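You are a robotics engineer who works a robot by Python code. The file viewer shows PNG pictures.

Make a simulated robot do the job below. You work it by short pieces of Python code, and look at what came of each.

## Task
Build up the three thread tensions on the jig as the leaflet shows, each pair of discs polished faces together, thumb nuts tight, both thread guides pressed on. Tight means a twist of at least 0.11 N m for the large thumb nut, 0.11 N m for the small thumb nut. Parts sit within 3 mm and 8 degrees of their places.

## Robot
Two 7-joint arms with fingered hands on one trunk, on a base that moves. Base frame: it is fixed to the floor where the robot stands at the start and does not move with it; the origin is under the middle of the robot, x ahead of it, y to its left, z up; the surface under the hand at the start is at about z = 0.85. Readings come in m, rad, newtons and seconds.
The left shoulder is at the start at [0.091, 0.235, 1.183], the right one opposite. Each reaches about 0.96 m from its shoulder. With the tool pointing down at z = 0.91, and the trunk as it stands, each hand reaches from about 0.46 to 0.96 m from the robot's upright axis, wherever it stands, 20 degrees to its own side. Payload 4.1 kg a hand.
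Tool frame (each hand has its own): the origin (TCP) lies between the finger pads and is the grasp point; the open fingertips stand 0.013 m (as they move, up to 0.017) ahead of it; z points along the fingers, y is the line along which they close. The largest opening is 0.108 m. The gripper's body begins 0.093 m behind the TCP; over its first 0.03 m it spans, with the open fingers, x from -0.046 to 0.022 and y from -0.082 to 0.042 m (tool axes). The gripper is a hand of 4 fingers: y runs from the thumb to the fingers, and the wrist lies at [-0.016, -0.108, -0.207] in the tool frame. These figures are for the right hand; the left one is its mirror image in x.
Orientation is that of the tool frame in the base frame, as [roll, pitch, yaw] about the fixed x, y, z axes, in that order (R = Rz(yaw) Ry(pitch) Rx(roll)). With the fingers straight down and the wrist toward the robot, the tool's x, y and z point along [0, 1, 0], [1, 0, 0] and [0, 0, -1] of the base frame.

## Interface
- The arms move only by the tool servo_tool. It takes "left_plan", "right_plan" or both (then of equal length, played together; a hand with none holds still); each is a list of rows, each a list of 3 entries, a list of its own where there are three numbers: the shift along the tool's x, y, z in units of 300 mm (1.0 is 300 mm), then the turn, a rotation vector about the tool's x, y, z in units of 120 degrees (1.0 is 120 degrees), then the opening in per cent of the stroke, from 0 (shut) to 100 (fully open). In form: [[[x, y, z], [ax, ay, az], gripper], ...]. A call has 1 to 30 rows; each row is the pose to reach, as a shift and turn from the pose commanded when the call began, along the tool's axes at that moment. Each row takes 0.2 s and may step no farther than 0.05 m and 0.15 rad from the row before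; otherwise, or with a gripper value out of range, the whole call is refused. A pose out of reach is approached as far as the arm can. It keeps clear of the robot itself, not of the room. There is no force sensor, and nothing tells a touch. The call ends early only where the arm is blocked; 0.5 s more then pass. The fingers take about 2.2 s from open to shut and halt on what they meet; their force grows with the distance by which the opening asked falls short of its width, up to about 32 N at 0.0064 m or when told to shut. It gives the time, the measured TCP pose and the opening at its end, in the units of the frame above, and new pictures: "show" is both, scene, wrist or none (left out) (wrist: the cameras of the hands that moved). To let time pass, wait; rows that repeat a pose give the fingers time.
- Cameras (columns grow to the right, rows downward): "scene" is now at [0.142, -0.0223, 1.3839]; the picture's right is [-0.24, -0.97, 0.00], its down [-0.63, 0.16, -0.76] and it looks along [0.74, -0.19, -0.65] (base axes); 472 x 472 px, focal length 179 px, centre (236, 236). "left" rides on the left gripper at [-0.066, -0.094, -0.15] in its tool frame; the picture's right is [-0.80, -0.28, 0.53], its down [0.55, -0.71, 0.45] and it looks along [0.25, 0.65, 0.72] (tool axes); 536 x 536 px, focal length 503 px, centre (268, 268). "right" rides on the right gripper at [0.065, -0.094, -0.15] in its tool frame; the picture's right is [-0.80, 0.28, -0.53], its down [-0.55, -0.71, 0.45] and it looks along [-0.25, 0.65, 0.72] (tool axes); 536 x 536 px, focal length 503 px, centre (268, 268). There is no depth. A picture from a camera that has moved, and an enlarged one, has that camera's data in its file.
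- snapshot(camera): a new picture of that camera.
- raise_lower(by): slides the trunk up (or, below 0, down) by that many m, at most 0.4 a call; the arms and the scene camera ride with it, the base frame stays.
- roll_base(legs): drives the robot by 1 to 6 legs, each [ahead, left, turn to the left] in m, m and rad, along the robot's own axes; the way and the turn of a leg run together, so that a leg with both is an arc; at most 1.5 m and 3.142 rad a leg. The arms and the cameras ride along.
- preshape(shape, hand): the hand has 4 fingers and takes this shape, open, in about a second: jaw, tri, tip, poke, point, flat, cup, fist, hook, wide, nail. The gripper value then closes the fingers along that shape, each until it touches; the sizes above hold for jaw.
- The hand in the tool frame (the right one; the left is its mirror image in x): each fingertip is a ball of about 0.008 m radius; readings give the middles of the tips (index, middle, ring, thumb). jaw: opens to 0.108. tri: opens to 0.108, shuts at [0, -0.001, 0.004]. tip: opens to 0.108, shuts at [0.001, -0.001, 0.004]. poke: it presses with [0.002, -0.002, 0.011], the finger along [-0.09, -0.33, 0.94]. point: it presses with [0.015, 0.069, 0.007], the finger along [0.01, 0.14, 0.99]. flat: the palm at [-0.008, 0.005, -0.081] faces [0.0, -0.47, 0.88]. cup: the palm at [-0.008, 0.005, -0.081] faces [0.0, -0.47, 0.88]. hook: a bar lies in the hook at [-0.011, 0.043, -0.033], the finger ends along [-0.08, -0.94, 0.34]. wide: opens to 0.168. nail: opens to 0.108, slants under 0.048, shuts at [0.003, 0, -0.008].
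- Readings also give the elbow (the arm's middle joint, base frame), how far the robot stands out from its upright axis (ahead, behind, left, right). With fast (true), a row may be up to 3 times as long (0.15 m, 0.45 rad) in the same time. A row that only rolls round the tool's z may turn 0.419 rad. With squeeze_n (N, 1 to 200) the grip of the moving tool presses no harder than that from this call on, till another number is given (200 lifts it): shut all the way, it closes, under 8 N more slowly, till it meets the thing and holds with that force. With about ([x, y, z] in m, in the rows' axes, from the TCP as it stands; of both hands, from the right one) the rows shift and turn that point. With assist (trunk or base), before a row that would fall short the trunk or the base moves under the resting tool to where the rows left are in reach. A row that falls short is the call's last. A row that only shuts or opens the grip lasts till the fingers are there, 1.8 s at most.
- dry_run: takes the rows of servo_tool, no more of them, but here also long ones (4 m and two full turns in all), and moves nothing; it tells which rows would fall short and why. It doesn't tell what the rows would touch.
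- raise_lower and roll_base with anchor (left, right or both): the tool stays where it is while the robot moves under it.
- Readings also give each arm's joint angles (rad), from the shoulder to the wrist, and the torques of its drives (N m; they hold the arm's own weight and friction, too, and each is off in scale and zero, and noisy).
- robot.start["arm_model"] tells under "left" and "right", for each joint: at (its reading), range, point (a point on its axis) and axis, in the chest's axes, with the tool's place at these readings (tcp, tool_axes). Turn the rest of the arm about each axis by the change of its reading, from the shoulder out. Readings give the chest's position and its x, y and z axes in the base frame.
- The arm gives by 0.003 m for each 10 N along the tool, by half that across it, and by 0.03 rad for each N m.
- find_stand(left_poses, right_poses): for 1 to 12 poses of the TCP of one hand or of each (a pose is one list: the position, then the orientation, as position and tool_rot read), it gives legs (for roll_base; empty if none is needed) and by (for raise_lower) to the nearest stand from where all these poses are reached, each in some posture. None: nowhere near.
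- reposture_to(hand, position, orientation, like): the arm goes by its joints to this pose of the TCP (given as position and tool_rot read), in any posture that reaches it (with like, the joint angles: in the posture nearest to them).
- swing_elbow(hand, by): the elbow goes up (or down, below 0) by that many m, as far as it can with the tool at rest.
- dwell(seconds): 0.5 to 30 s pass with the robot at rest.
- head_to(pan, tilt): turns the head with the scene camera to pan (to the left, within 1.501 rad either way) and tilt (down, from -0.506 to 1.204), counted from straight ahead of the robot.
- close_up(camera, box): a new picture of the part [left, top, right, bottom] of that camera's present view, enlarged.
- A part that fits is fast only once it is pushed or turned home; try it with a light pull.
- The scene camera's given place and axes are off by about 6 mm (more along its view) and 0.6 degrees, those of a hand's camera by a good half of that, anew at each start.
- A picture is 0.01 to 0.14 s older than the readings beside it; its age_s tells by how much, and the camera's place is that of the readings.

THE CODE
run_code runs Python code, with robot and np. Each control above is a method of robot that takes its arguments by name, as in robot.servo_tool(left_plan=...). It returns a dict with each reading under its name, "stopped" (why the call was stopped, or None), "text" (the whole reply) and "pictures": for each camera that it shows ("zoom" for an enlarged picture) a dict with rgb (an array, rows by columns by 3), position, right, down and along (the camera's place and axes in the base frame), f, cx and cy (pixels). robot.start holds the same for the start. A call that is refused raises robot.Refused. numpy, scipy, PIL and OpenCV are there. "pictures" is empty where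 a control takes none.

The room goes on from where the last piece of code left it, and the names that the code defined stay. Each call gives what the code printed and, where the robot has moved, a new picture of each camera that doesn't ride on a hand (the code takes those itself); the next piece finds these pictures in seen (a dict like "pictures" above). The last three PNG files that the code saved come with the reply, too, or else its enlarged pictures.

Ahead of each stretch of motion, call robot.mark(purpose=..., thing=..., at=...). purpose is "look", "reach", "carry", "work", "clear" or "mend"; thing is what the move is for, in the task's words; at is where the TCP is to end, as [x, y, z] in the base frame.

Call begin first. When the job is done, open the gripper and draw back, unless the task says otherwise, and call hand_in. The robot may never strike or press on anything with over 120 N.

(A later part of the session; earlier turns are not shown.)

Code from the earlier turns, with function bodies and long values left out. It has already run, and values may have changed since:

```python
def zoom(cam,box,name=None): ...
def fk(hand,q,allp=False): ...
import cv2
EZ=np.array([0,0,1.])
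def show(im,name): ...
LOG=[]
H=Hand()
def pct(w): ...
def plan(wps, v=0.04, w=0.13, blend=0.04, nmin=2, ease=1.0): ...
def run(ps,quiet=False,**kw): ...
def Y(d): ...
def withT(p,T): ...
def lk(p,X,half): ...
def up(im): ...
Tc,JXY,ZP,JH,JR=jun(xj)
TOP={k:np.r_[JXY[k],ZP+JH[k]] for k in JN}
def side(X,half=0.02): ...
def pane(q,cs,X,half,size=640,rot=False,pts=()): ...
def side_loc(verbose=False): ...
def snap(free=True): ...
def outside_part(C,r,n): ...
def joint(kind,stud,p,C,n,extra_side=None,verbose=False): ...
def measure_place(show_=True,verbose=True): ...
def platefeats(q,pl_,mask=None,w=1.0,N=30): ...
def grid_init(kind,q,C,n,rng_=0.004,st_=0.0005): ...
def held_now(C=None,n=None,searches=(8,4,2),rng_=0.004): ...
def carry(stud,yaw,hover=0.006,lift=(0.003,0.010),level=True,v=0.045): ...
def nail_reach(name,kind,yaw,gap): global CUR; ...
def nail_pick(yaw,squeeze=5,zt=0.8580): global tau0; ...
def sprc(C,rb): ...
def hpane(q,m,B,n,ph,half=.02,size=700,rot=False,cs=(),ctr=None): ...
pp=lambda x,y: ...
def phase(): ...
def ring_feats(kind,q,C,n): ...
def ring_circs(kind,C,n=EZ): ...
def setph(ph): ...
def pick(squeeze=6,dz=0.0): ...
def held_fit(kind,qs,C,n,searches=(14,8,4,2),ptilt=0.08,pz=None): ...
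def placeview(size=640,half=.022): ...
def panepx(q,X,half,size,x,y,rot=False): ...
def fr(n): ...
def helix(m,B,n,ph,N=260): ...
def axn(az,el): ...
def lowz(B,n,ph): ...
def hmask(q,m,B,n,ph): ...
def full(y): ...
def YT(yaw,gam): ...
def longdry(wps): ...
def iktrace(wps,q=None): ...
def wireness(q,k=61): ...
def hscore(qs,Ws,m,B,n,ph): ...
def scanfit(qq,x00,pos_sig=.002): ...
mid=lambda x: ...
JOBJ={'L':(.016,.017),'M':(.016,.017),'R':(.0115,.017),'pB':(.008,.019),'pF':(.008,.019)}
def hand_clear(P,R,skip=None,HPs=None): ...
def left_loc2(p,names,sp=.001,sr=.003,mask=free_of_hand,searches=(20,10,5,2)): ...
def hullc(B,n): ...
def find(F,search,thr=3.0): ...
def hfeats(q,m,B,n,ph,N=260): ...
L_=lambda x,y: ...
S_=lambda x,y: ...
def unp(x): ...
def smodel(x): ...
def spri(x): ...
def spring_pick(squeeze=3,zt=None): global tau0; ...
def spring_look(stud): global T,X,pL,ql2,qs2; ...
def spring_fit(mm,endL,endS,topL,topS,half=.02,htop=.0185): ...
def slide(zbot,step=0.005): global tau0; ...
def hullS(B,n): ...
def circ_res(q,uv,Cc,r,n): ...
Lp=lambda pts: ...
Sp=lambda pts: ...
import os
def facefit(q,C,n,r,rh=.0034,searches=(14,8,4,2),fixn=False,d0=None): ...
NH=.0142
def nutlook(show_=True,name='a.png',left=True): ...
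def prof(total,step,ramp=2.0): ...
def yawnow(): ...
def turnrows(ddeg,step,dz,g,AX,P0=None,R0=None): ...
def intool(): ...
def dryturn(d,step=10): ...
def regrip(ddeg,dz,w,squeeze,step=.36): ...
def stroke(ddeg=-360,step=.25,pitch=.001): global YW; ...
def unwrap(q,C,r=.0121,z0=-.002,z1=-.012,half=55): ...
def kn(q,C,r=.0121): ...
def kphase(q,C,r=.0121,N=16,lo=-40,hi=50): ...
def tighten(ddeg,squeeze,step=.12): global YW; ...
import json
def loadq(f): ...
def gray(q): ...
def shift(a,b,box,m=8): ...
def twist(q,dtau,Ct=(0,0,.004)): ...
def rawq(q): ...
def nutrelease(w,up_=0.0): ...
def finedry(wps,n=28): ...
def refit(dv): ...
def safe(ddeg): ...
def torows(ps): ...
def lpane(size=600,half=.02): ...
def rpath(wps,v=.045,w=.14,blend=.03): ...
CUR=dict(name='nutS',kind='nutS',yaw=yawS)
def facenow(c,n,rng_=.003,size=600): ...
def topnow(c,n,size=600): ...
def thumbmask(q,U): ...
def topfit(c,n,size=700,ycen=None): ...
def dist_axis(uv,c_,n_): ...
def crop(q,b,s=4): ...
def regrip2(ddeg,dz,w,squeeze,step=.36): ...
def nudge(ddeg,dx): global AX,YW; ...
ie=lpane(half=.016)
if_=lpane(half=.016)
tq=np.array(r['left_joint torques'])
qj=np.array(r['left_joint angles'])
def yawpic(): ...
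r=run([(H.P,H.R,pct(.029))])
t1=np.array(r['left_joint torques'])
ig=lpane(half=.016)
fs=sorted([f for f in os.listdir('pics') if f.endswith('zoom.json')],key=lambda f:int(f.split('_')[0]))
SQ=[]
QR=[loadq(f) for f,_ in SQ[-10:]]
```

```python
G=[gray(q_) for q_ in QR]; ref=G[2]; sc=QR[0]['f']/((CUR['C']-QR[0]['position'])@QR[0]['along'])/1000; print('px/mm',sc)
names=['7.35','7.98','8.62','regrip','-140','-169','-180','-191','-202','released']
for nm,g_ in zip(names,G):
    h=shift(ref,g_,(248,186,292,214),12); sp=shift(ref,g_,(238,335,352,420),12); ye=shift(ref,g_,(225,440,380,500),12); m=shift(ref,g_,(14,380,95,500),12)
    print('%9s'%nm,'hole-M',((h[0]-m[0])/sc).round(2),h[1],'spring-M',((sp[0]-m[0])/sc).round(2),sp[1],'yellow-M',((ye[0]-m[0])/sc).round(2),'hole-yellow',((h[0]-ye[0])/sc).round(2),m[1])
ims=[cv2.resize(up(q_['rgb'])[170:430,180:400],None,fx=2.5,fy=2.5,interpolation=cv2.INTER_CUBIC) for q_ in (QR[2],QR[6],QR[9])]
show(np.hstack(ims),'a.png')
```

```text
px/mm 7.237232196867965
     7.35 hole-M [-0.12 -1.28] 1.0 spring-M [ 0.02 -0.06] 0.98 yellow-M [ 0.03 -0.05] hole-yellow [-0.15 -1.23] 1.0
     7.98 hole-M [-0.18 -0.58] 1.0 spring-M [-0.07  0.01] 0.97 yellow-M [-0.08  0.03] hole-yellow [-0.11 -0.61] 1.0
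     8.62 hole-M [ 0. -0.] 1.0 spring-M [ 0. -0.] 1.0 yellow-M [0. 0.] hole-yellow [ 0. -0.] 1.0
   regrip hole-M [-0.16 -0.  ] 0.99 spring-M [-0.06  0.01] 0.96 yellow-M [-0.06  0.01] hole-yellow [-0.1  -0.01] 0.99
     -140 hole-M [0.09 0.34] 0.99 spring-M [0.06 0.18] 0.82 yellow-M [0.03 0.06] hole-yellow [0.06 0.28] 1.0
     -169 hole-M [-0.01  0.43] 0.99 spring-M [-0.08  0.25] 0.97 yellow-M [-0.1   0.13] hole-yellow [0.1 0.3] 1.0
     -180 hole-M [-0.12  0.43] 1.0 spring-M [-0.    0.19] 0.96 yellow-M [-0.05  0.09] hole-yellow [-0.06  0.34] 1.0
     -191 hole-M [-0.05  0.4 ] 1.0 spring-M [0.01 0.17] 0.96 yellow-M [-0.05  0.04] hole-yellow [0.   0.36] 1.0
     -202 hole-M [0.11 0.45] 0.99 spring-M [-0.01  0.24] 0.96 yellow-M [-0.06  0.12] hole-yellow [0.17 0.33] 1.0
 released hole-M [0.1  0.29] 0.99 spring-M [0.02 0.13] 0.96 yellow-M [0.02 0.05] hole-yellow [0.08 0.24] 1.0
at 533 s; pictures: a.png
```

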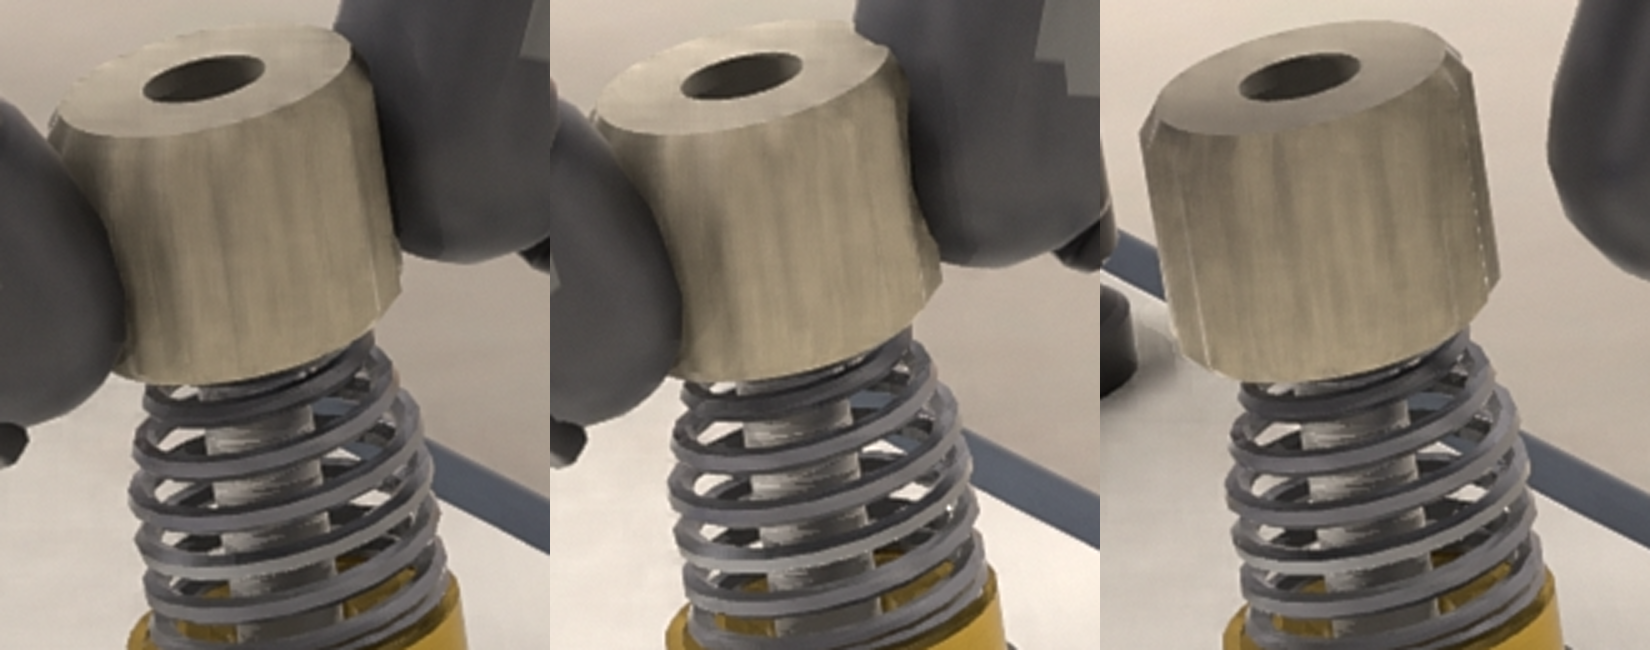

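```python
LG=[l for l in LOG if len(l)>=9]; print(len(LG))
Qa=np.array([l[7] for l in LG]); Ta=np.array([l[8] for l in LG]); ta_=np.array([l[0] for l in LG]); Wd=np.array([l[5] for l in LG]); Pa_=np.array([l[1] for l in LG])
gv=np.array([0,0,-9.81])
def regs(q):
    p,R,pts,axs=fk('left',np.array(q),True); out=[]
    fr=[[axs[i],axs[i+1],np.cross(axs[i],axs[i+1])] for i in range(6)]+[list(R.T)]
    for j in range(7):
        v=[1.]
        for i in range(j,7):
            v+=[axs[j]@np.cross(e,gv) for e in fr[i]]
            if i>j: v.append(axs[j]@np.cross(pts[i]-pts[j],gv))
        out.append(np.array(v))
    return out
RG=[regs(q_) for q_ in Qa]
near=np.min([np.hypot(*(Pa_[:,:2]-JXY[k_]).T) for k_ in 'LMR'],0)
gapv=np.array([l[6][0][1]-l[6][3][1]-.015 for l in LG])
onnut=(ta_>279)&(near<.008)&(Pa_[:,2]<.928)&(gapv<.026)
free=~onnut
RES=np.zeros_like(Ta); SG=[]
for j in range(7):
    A=np.array([r_[j] for r_ in RG]); w_=free.astype(float)
    for it in range(8):
        x=np.linalg.lstsq(np.vstack([A*w_[:,None],1e-3*np.eye(A.shape[1])]),np.r_[Ta[:,j]*w_,np.zeros(A.shape[1])],rcond=None)[0]; e=Ta[:,j]-A@x; s=1.48*np.median(np.abs(e[free])); w_=free/np.sqrt(1+(e/(2*s))**2)
    RES[:,j]=e; SG.append(s)
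SG=np.array(SG); print('noise',SG.round(3))
def est(i):
    p,R,pts,axs=fk('left',Qa[i],True); p=p+R@np.array([0,0,.004]); J=np.vstack([np.cross(axs,p-pts).T,axs.T]).T
    A=np.c_[J[:,:3]@R,J[:,5]]/SG[:,None]; x=np.linalg.lstsq(A,-RES[i]/SG,rcond=None)[0]; return x,np.sqrt(np.linalg.inv(A.T@A)[3,3])
for i in np.where((ta_>279)&(near<.008)&(Pa_[:,2]<.928))[0]:
    x,s=est(i); yw=np.degrees(np.arctan2(LG[i][2][1,1],LG[i][2][0,1])); print('%.1f'%ta_[i],'grip' if onnut[i] else 'open','yaw %4.0f'%yw,'F',x[:3].round(1),'T %.2f +- %.2f'%(x[3],s),RES[i,4:].round(2))
```

```text
192
noise [0.434 0.309 0.298 0.347 0.06  0.088 0.043]
280.1 grip yaw    0 F [ 0.1 -1.7 -5.6] T 0.05 +- 0.05 [ 0.35  0.24 -0.06]
283.6 grip yaw -180 F [-2.1 -0.1 -4.1] T 0.00 +- 0.05 [-0.07 -0.7  -0.11]
286.9 grip yaw   20 F [ 0.3 -0.4 -3.8] T -0.07 +- 0.05 [ 0.1  -0.26  0.03]
294.0 grip yaw   20 F [ 0.8  0.9 -0.1] T -0.05 +- 0.05 [-0.08  0.14  0.06]
300.1 grip yaw   20 F [ 0.2 -0.4 -2.1] T -0.15 +- 0.05 [ 0.06 -0.06  0.15]
307.4 grip yaw   20 F [-0.   2.7  0.4] T -0.05 +- 0.05 [0.01 0.39 0.02]
313.5 grip yaw   20 F [0.5 2.8 1. ] T 0.08 +- 0.05 [ 0.33 -0.49 -0.07]
320.6 grip yaw   20 F [ 0.8  1.8 -0.4] T -0.03 +- 0.05 [-0.09  0.33  0.03]
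326.7 grip yaw   20 F [ 1.6  2.2 -0.8] T 0.00 +- 0.05 [ 0.2  -0.73  0.06]
334.0 grip yaw   20 F [-0.   3.1  0.5] T -0.04 +- 0.05 [0.01 0.43 0.01]
337.5 grip yaw -160 F [ 0.6  0.9 -0.8] T 0.07 +- 0.05 [-0.26 -0.01 -0.08]
340.0 grip yaw  155 F [ 5.5 -0.6 -0.9] T 0.13 +- 0.05 [-1.23  0.6   0.07]
341.7 open yaw  155 F [-0.   0.  -0.1] T 0.01 +- 0.05 [-0.03 -0.02  0.  ]
343.3 grip yaw  155 F [-1.7  0.4  1. ] T 0.08 +- 0.05 [ 0.39 -0.15 -0.14]
345.0 grip yaw  133 F [ 0.  -2.2  2.7] T 0.17 +- 0.05 [ 0.06  0.79 -0.08]
346.1 grip yaw  133 F [ -0.9  -3.5 -10.4] T 0.19 +- 0.05 [-0.46 -0.46 -0.26]
347.8 open yaw  133 F [-0.1 -0.1 -0.1] T -0.06 +- 0.05 [0.02 0.01 0.06]
363.8 grip yaw  -46 F [-0.6  2.2 -0. ] T 0.06 +- 0.05 [ 0.23  0.08 -0.08]
370.5 grip yaw   56 F [-0.1  3.2  0.2] T 0.00 +- 0.05 [-0.01  0.53 -0.05]
377.1 grip yaw   26 F [-0.2  3.4 -0.1] T 0.06 +- 0.05 [ 0.53 -0.49 -0.05]
384.6 grip yaw   56 F [-0.6  3.1  1. ] T 0.02 +- 0.05 [-0.02  0.34 -0.06]
391.1 grip yaw   26 F [-0.3  1.4 -0. ] T -0.02 +- 0.05 [ 0.3  -0.23 -0.01]
398.2 grip yaw   56 F [ 0.4  2.5 -0.4] T -0.03 +- 0.05 [-0.06  0.42  0.01]
404.7 grip yaw   26 F [ 1.3  2.6 -0.3] T 0.01 +- 0.05 [ 0.29 -0.65  0.04]
411.6 grip yaw   56 F [0.3 1.5 0.6] T -0.02 +- 0.05 [-0.13  0.15  0.02]
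417.3 grip yaw   86 F [-2.4 -0.7  0.9] T 0.13 +- 0.05 [ 0.32  0.44 -0.15]
419.7 grip yaw   52 F [-2.7 -0.5 -0.8] T 0.21 +- 0.05 [ 0.2   0.34 -0.26]
421.0 grip yaw   41 F [-4.8 -0.3 -0.1] T 0.18 +- 0.05 [ 0.46  0.61 -0.29]
422.5 grip yaw   29 F [-3.9 -0.5 -0.8] T 0.07 +- 0.05 [ 0.31  0.68 -0.2 ]
424.0 open yaw   29 F [ 0.2 -0.1 -0.6] T -0.04 +- 0.05 [ 0.01 -0.04  0.04]
450.7 grip yaw  -60 F [-0.  -1.9 -2.9] T 0.03 +- 0.06 [ 0.11 -0.13 -0.03]
456.8 grip yaw   55 F [0.7 1.1 0.7] T -0.04 +- 0.05 [-0.22  0.09  0.07]
461.1 grip yaw -180 F [-1.9 -0.2  0.3] T 0.05 +- 0.05 [ 0.35 -0.19 -0.1 ]
467.5 grip yaw   55 F [ 0.4  3.1 -0.8] T -0.04 +- 0.05 [0.07 0.58 0.02]
471.8 grip yaw -180 F [-2.2  2.4  0.7] T 0.00 +- 0.05 [ 0.18 -0.59 -0.1 ]
478.0 grip yaw   55 F [0.  1.  0.3] T 0.02 +- 0.05 [-0.05  0.06 -0.02]
482.2 grip yaw -180 F [-1.7  0.2  0.3] T -0.07 +- 0.05 [ 0.32 -0.26  0.  ]
488.8 grip yaw   55 F [ 0.2  0.4 -0. ] T -0.00 +- 0.05 [-0.06 -0.05  0.01]
493.1 grip yaw -180 F [-2.3 -0.7 -0.7] T 0.01 +- 0.05 [ 0.37 -0.29 -0.09]
499.2 grip yaw   55 F [ 0.2  2.7 -0.5] T -0.05 +- 0.05 [0.08 0.51 0.02]
503.4 grip yaw -180 F [-0.7  1.7 -0.9] T -0.07 +- 0.05 [-0.14 -0.44  0.  ]
509.9 grip yaw   55 F [0.1 3.3 0.3] T -0.03 +- 0.05 [0.02 0.49 0.  ]
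514.2 grip yaw -180 F [-1.1  2.3 -0.2] T -0.03 +- 0.05 [-0.05 -0.52 -0.05]
520.0 grip yaw   25 F [0.4 3.7 0.3] T -0.00 +- 0.05 [ 0.04  0.52 -0.02]
523.3 grip yaw -140 F [-1.9  2.7  0.8] T 0.09 +- 0.05 [-0.13 -0.51 -0.18]
525.8 grip yaw -169 F [-0.2 -1.7  0. ] T 0.03 +- 0.05 [0.2 0.2 0. ]
527.9 grip yaw -180 F [ 0.7 -2.1 -0. ] T 0.15 +- 0.05 [ 0.04  0.44 -0.06]
529.2 grip yaw  169 F [ 1.5 -1.9  1.6] T 0.16 +- 0.05 [-0.01  0.75 -0.03]
530.5 grip yaw  158 F [ 0.6 -4.  -1.1] T 0.21 +- 0.05 [-0.03  0.76 -0.11]
532.9 open yaw  158 F [ 0.2  0.  -0.5] T -0.03 +- 0.05 [-0.08 -0.05  0.03]
at 533 s; pictures: none, as the robot has not moved
```

```python
JOBJ['R']=(.0115,.050)
Pe=np.array([.52,-.03,1.03])
wps=[(np.r_[H.P[:2],.968],Y(-190),H.g),(np.array([.59,-.24,1.01]),Y(-150),50),(Pe,Y(-75),100)]
ps=plan(wps,v=.04,w=.13,blend=.02); print(len(ps),[(round(np.linalg.norm(p_[0][:2]-H.P[:2])*1000,1),round(p_[0][2],3)) for p_ in ps[:5]])
txt=robot.dry_run(left_plan=torows(ps))['text'].split('left fingertips')[0]; print(txt)
if 'every row' in txt:
    robot.mark(purpose='clear',thing='small thumb nut',at=Pe.tolist())
    r=run(ps)
    TS=side_loc(True); ims=[]
    for k_ in 'LMR':
        B=np.r_[JXY[k_],ZP]; q_=withT(side(B+EZ*.025,.036),TS); ims.append(pane(q_,[],B+EZ*.025,.034,560,rot=True))
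    show(np.hstack(ims),'a.png')
    p=snap(); X=np.r_[np.mean([JXY[k_] for k_ in JXY],0),ZP+.02]; q_=lk(p,X,.1); 
    gs=[]
    for k_ in ('pB','pF'):
        B=np.r_[JXY[k_],ZP]; s_=withT(side(B+EZ*.01,.02),TS); gs.append(pane(s_,[(B,.008),(B+EZ*.0188,.0059)],B+EZ*.01,.018,400,rot=True))
    show(np.hstack([cv2.resize(q_['rgb'],(800,800),interpolation=cv2.INTER_CUBIC),np.vstack(gs)]),'b.png')
```

```text
20 [(np.float64(0.0), np.float64(0.928)), (np.float64(0.0), np.float64(0.949)), (np.float64(9.1), np.float64(0.97)), (np.float64(22.8), np.float64(0.978)), (np.float64(40.2), np.float64(0.985))]
every row is in reach

t 538.0 rows 20 cmd [ 0.52 -0.03  1.03] err mm [-0.6  2.8  1.9] mrad [ 3.  3. -1.] w 0.1037 tips [[-0.1, 58.2, 3.2], [8.7, -4.3, -51.0], [27.4, -8.1, -60.1], [6.4, -61.5, 1.8]]
side 7 [-0.  -0.2 -0.   0.1 -0.1  0.2] rms 1.27
at 538 s; pictures: scene, a.png, b.png
```

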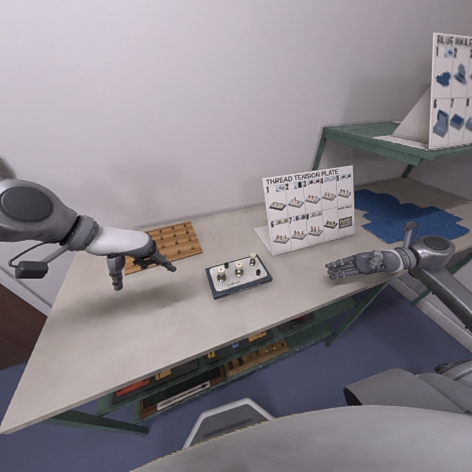

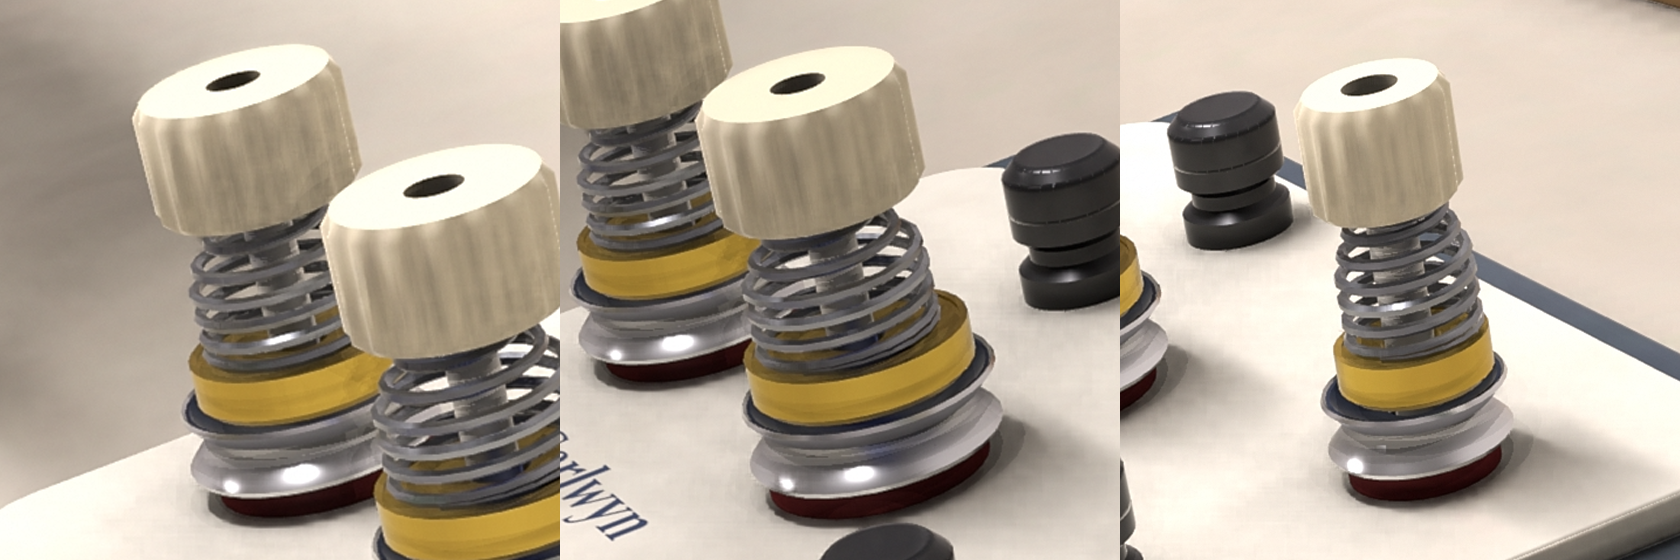

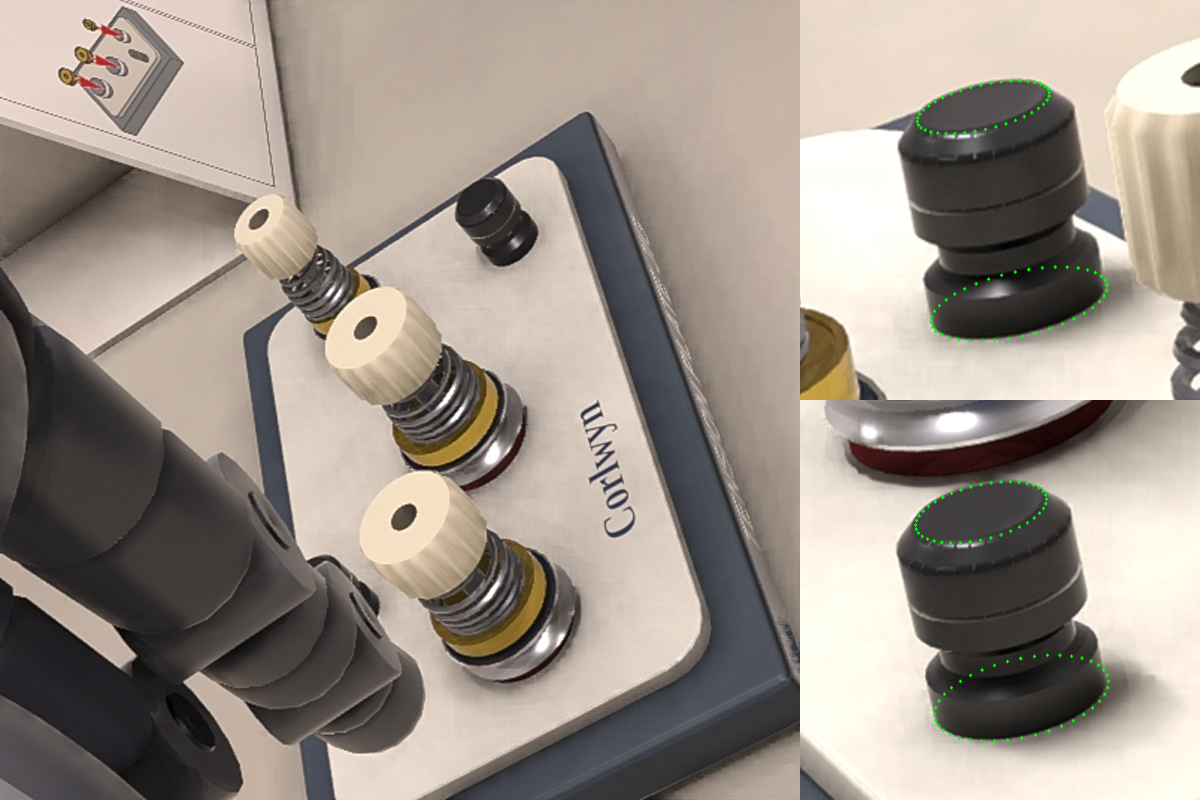

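```python
for k_,kind in (('L','nutL'),('M','nutL'),('R','nutS')):
    CUR=dict(kind=kind,stud=k_,C=np.r_[JXY[k_],TOP[k_][2]-.009+NH]); print(k_,end=' '); nutlook(False,left=False)
z=zoom('scene',[110,160,380,320]); show(cv2.resize(z['rgb'],None,fx=2,fy=2,interpolation=cv2.INTER_CUBIC),'a.png')
```

```text
L nut bottom below stud top 9.00 mm; side offset -0.01; tilt [-0.1 -0.2] [(71, 72), (71, 72)]
M nut bottom below stud top 9.00 mm; side offset 0.04; tilt [-0.  -0.2] [(69, 72), (72, 72)]
R nut bottom below stud top 9.02 mm; side offset 0.03; tilt [0.1 0.1] [(71, 72), (72, 72)]
at 538 s; pictures: a.png
```

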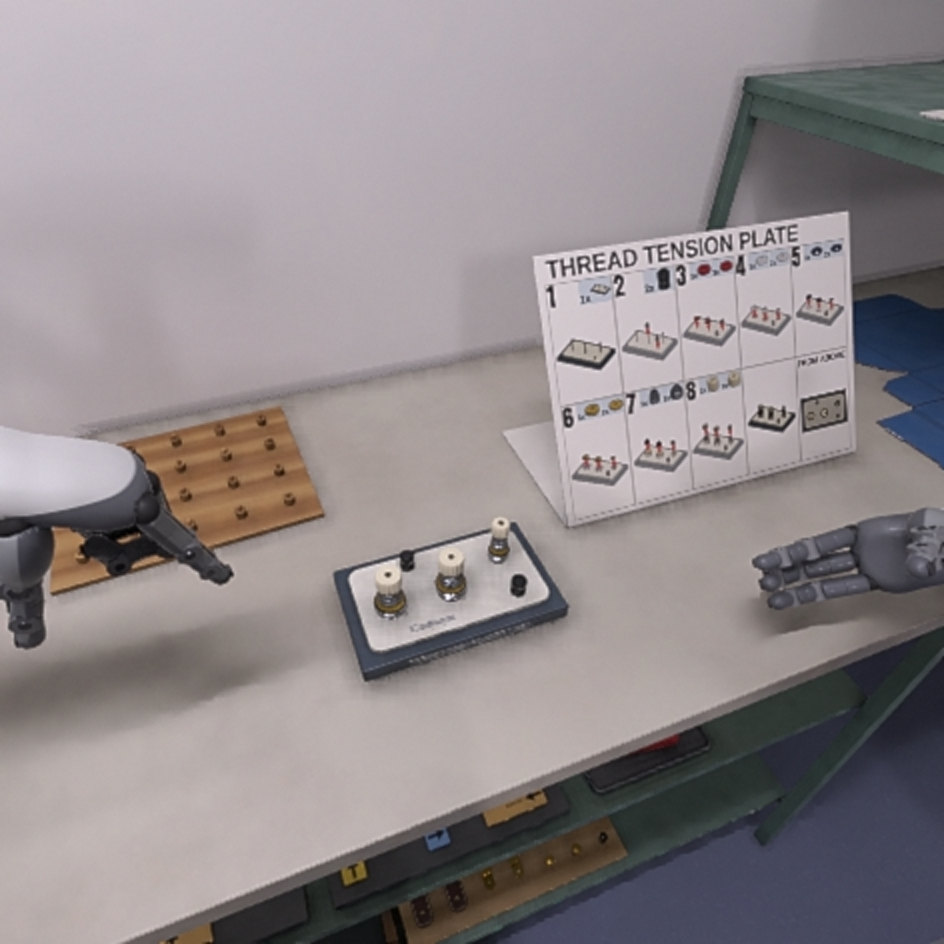

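Request:
hand_in()

```text
Handed in.
```

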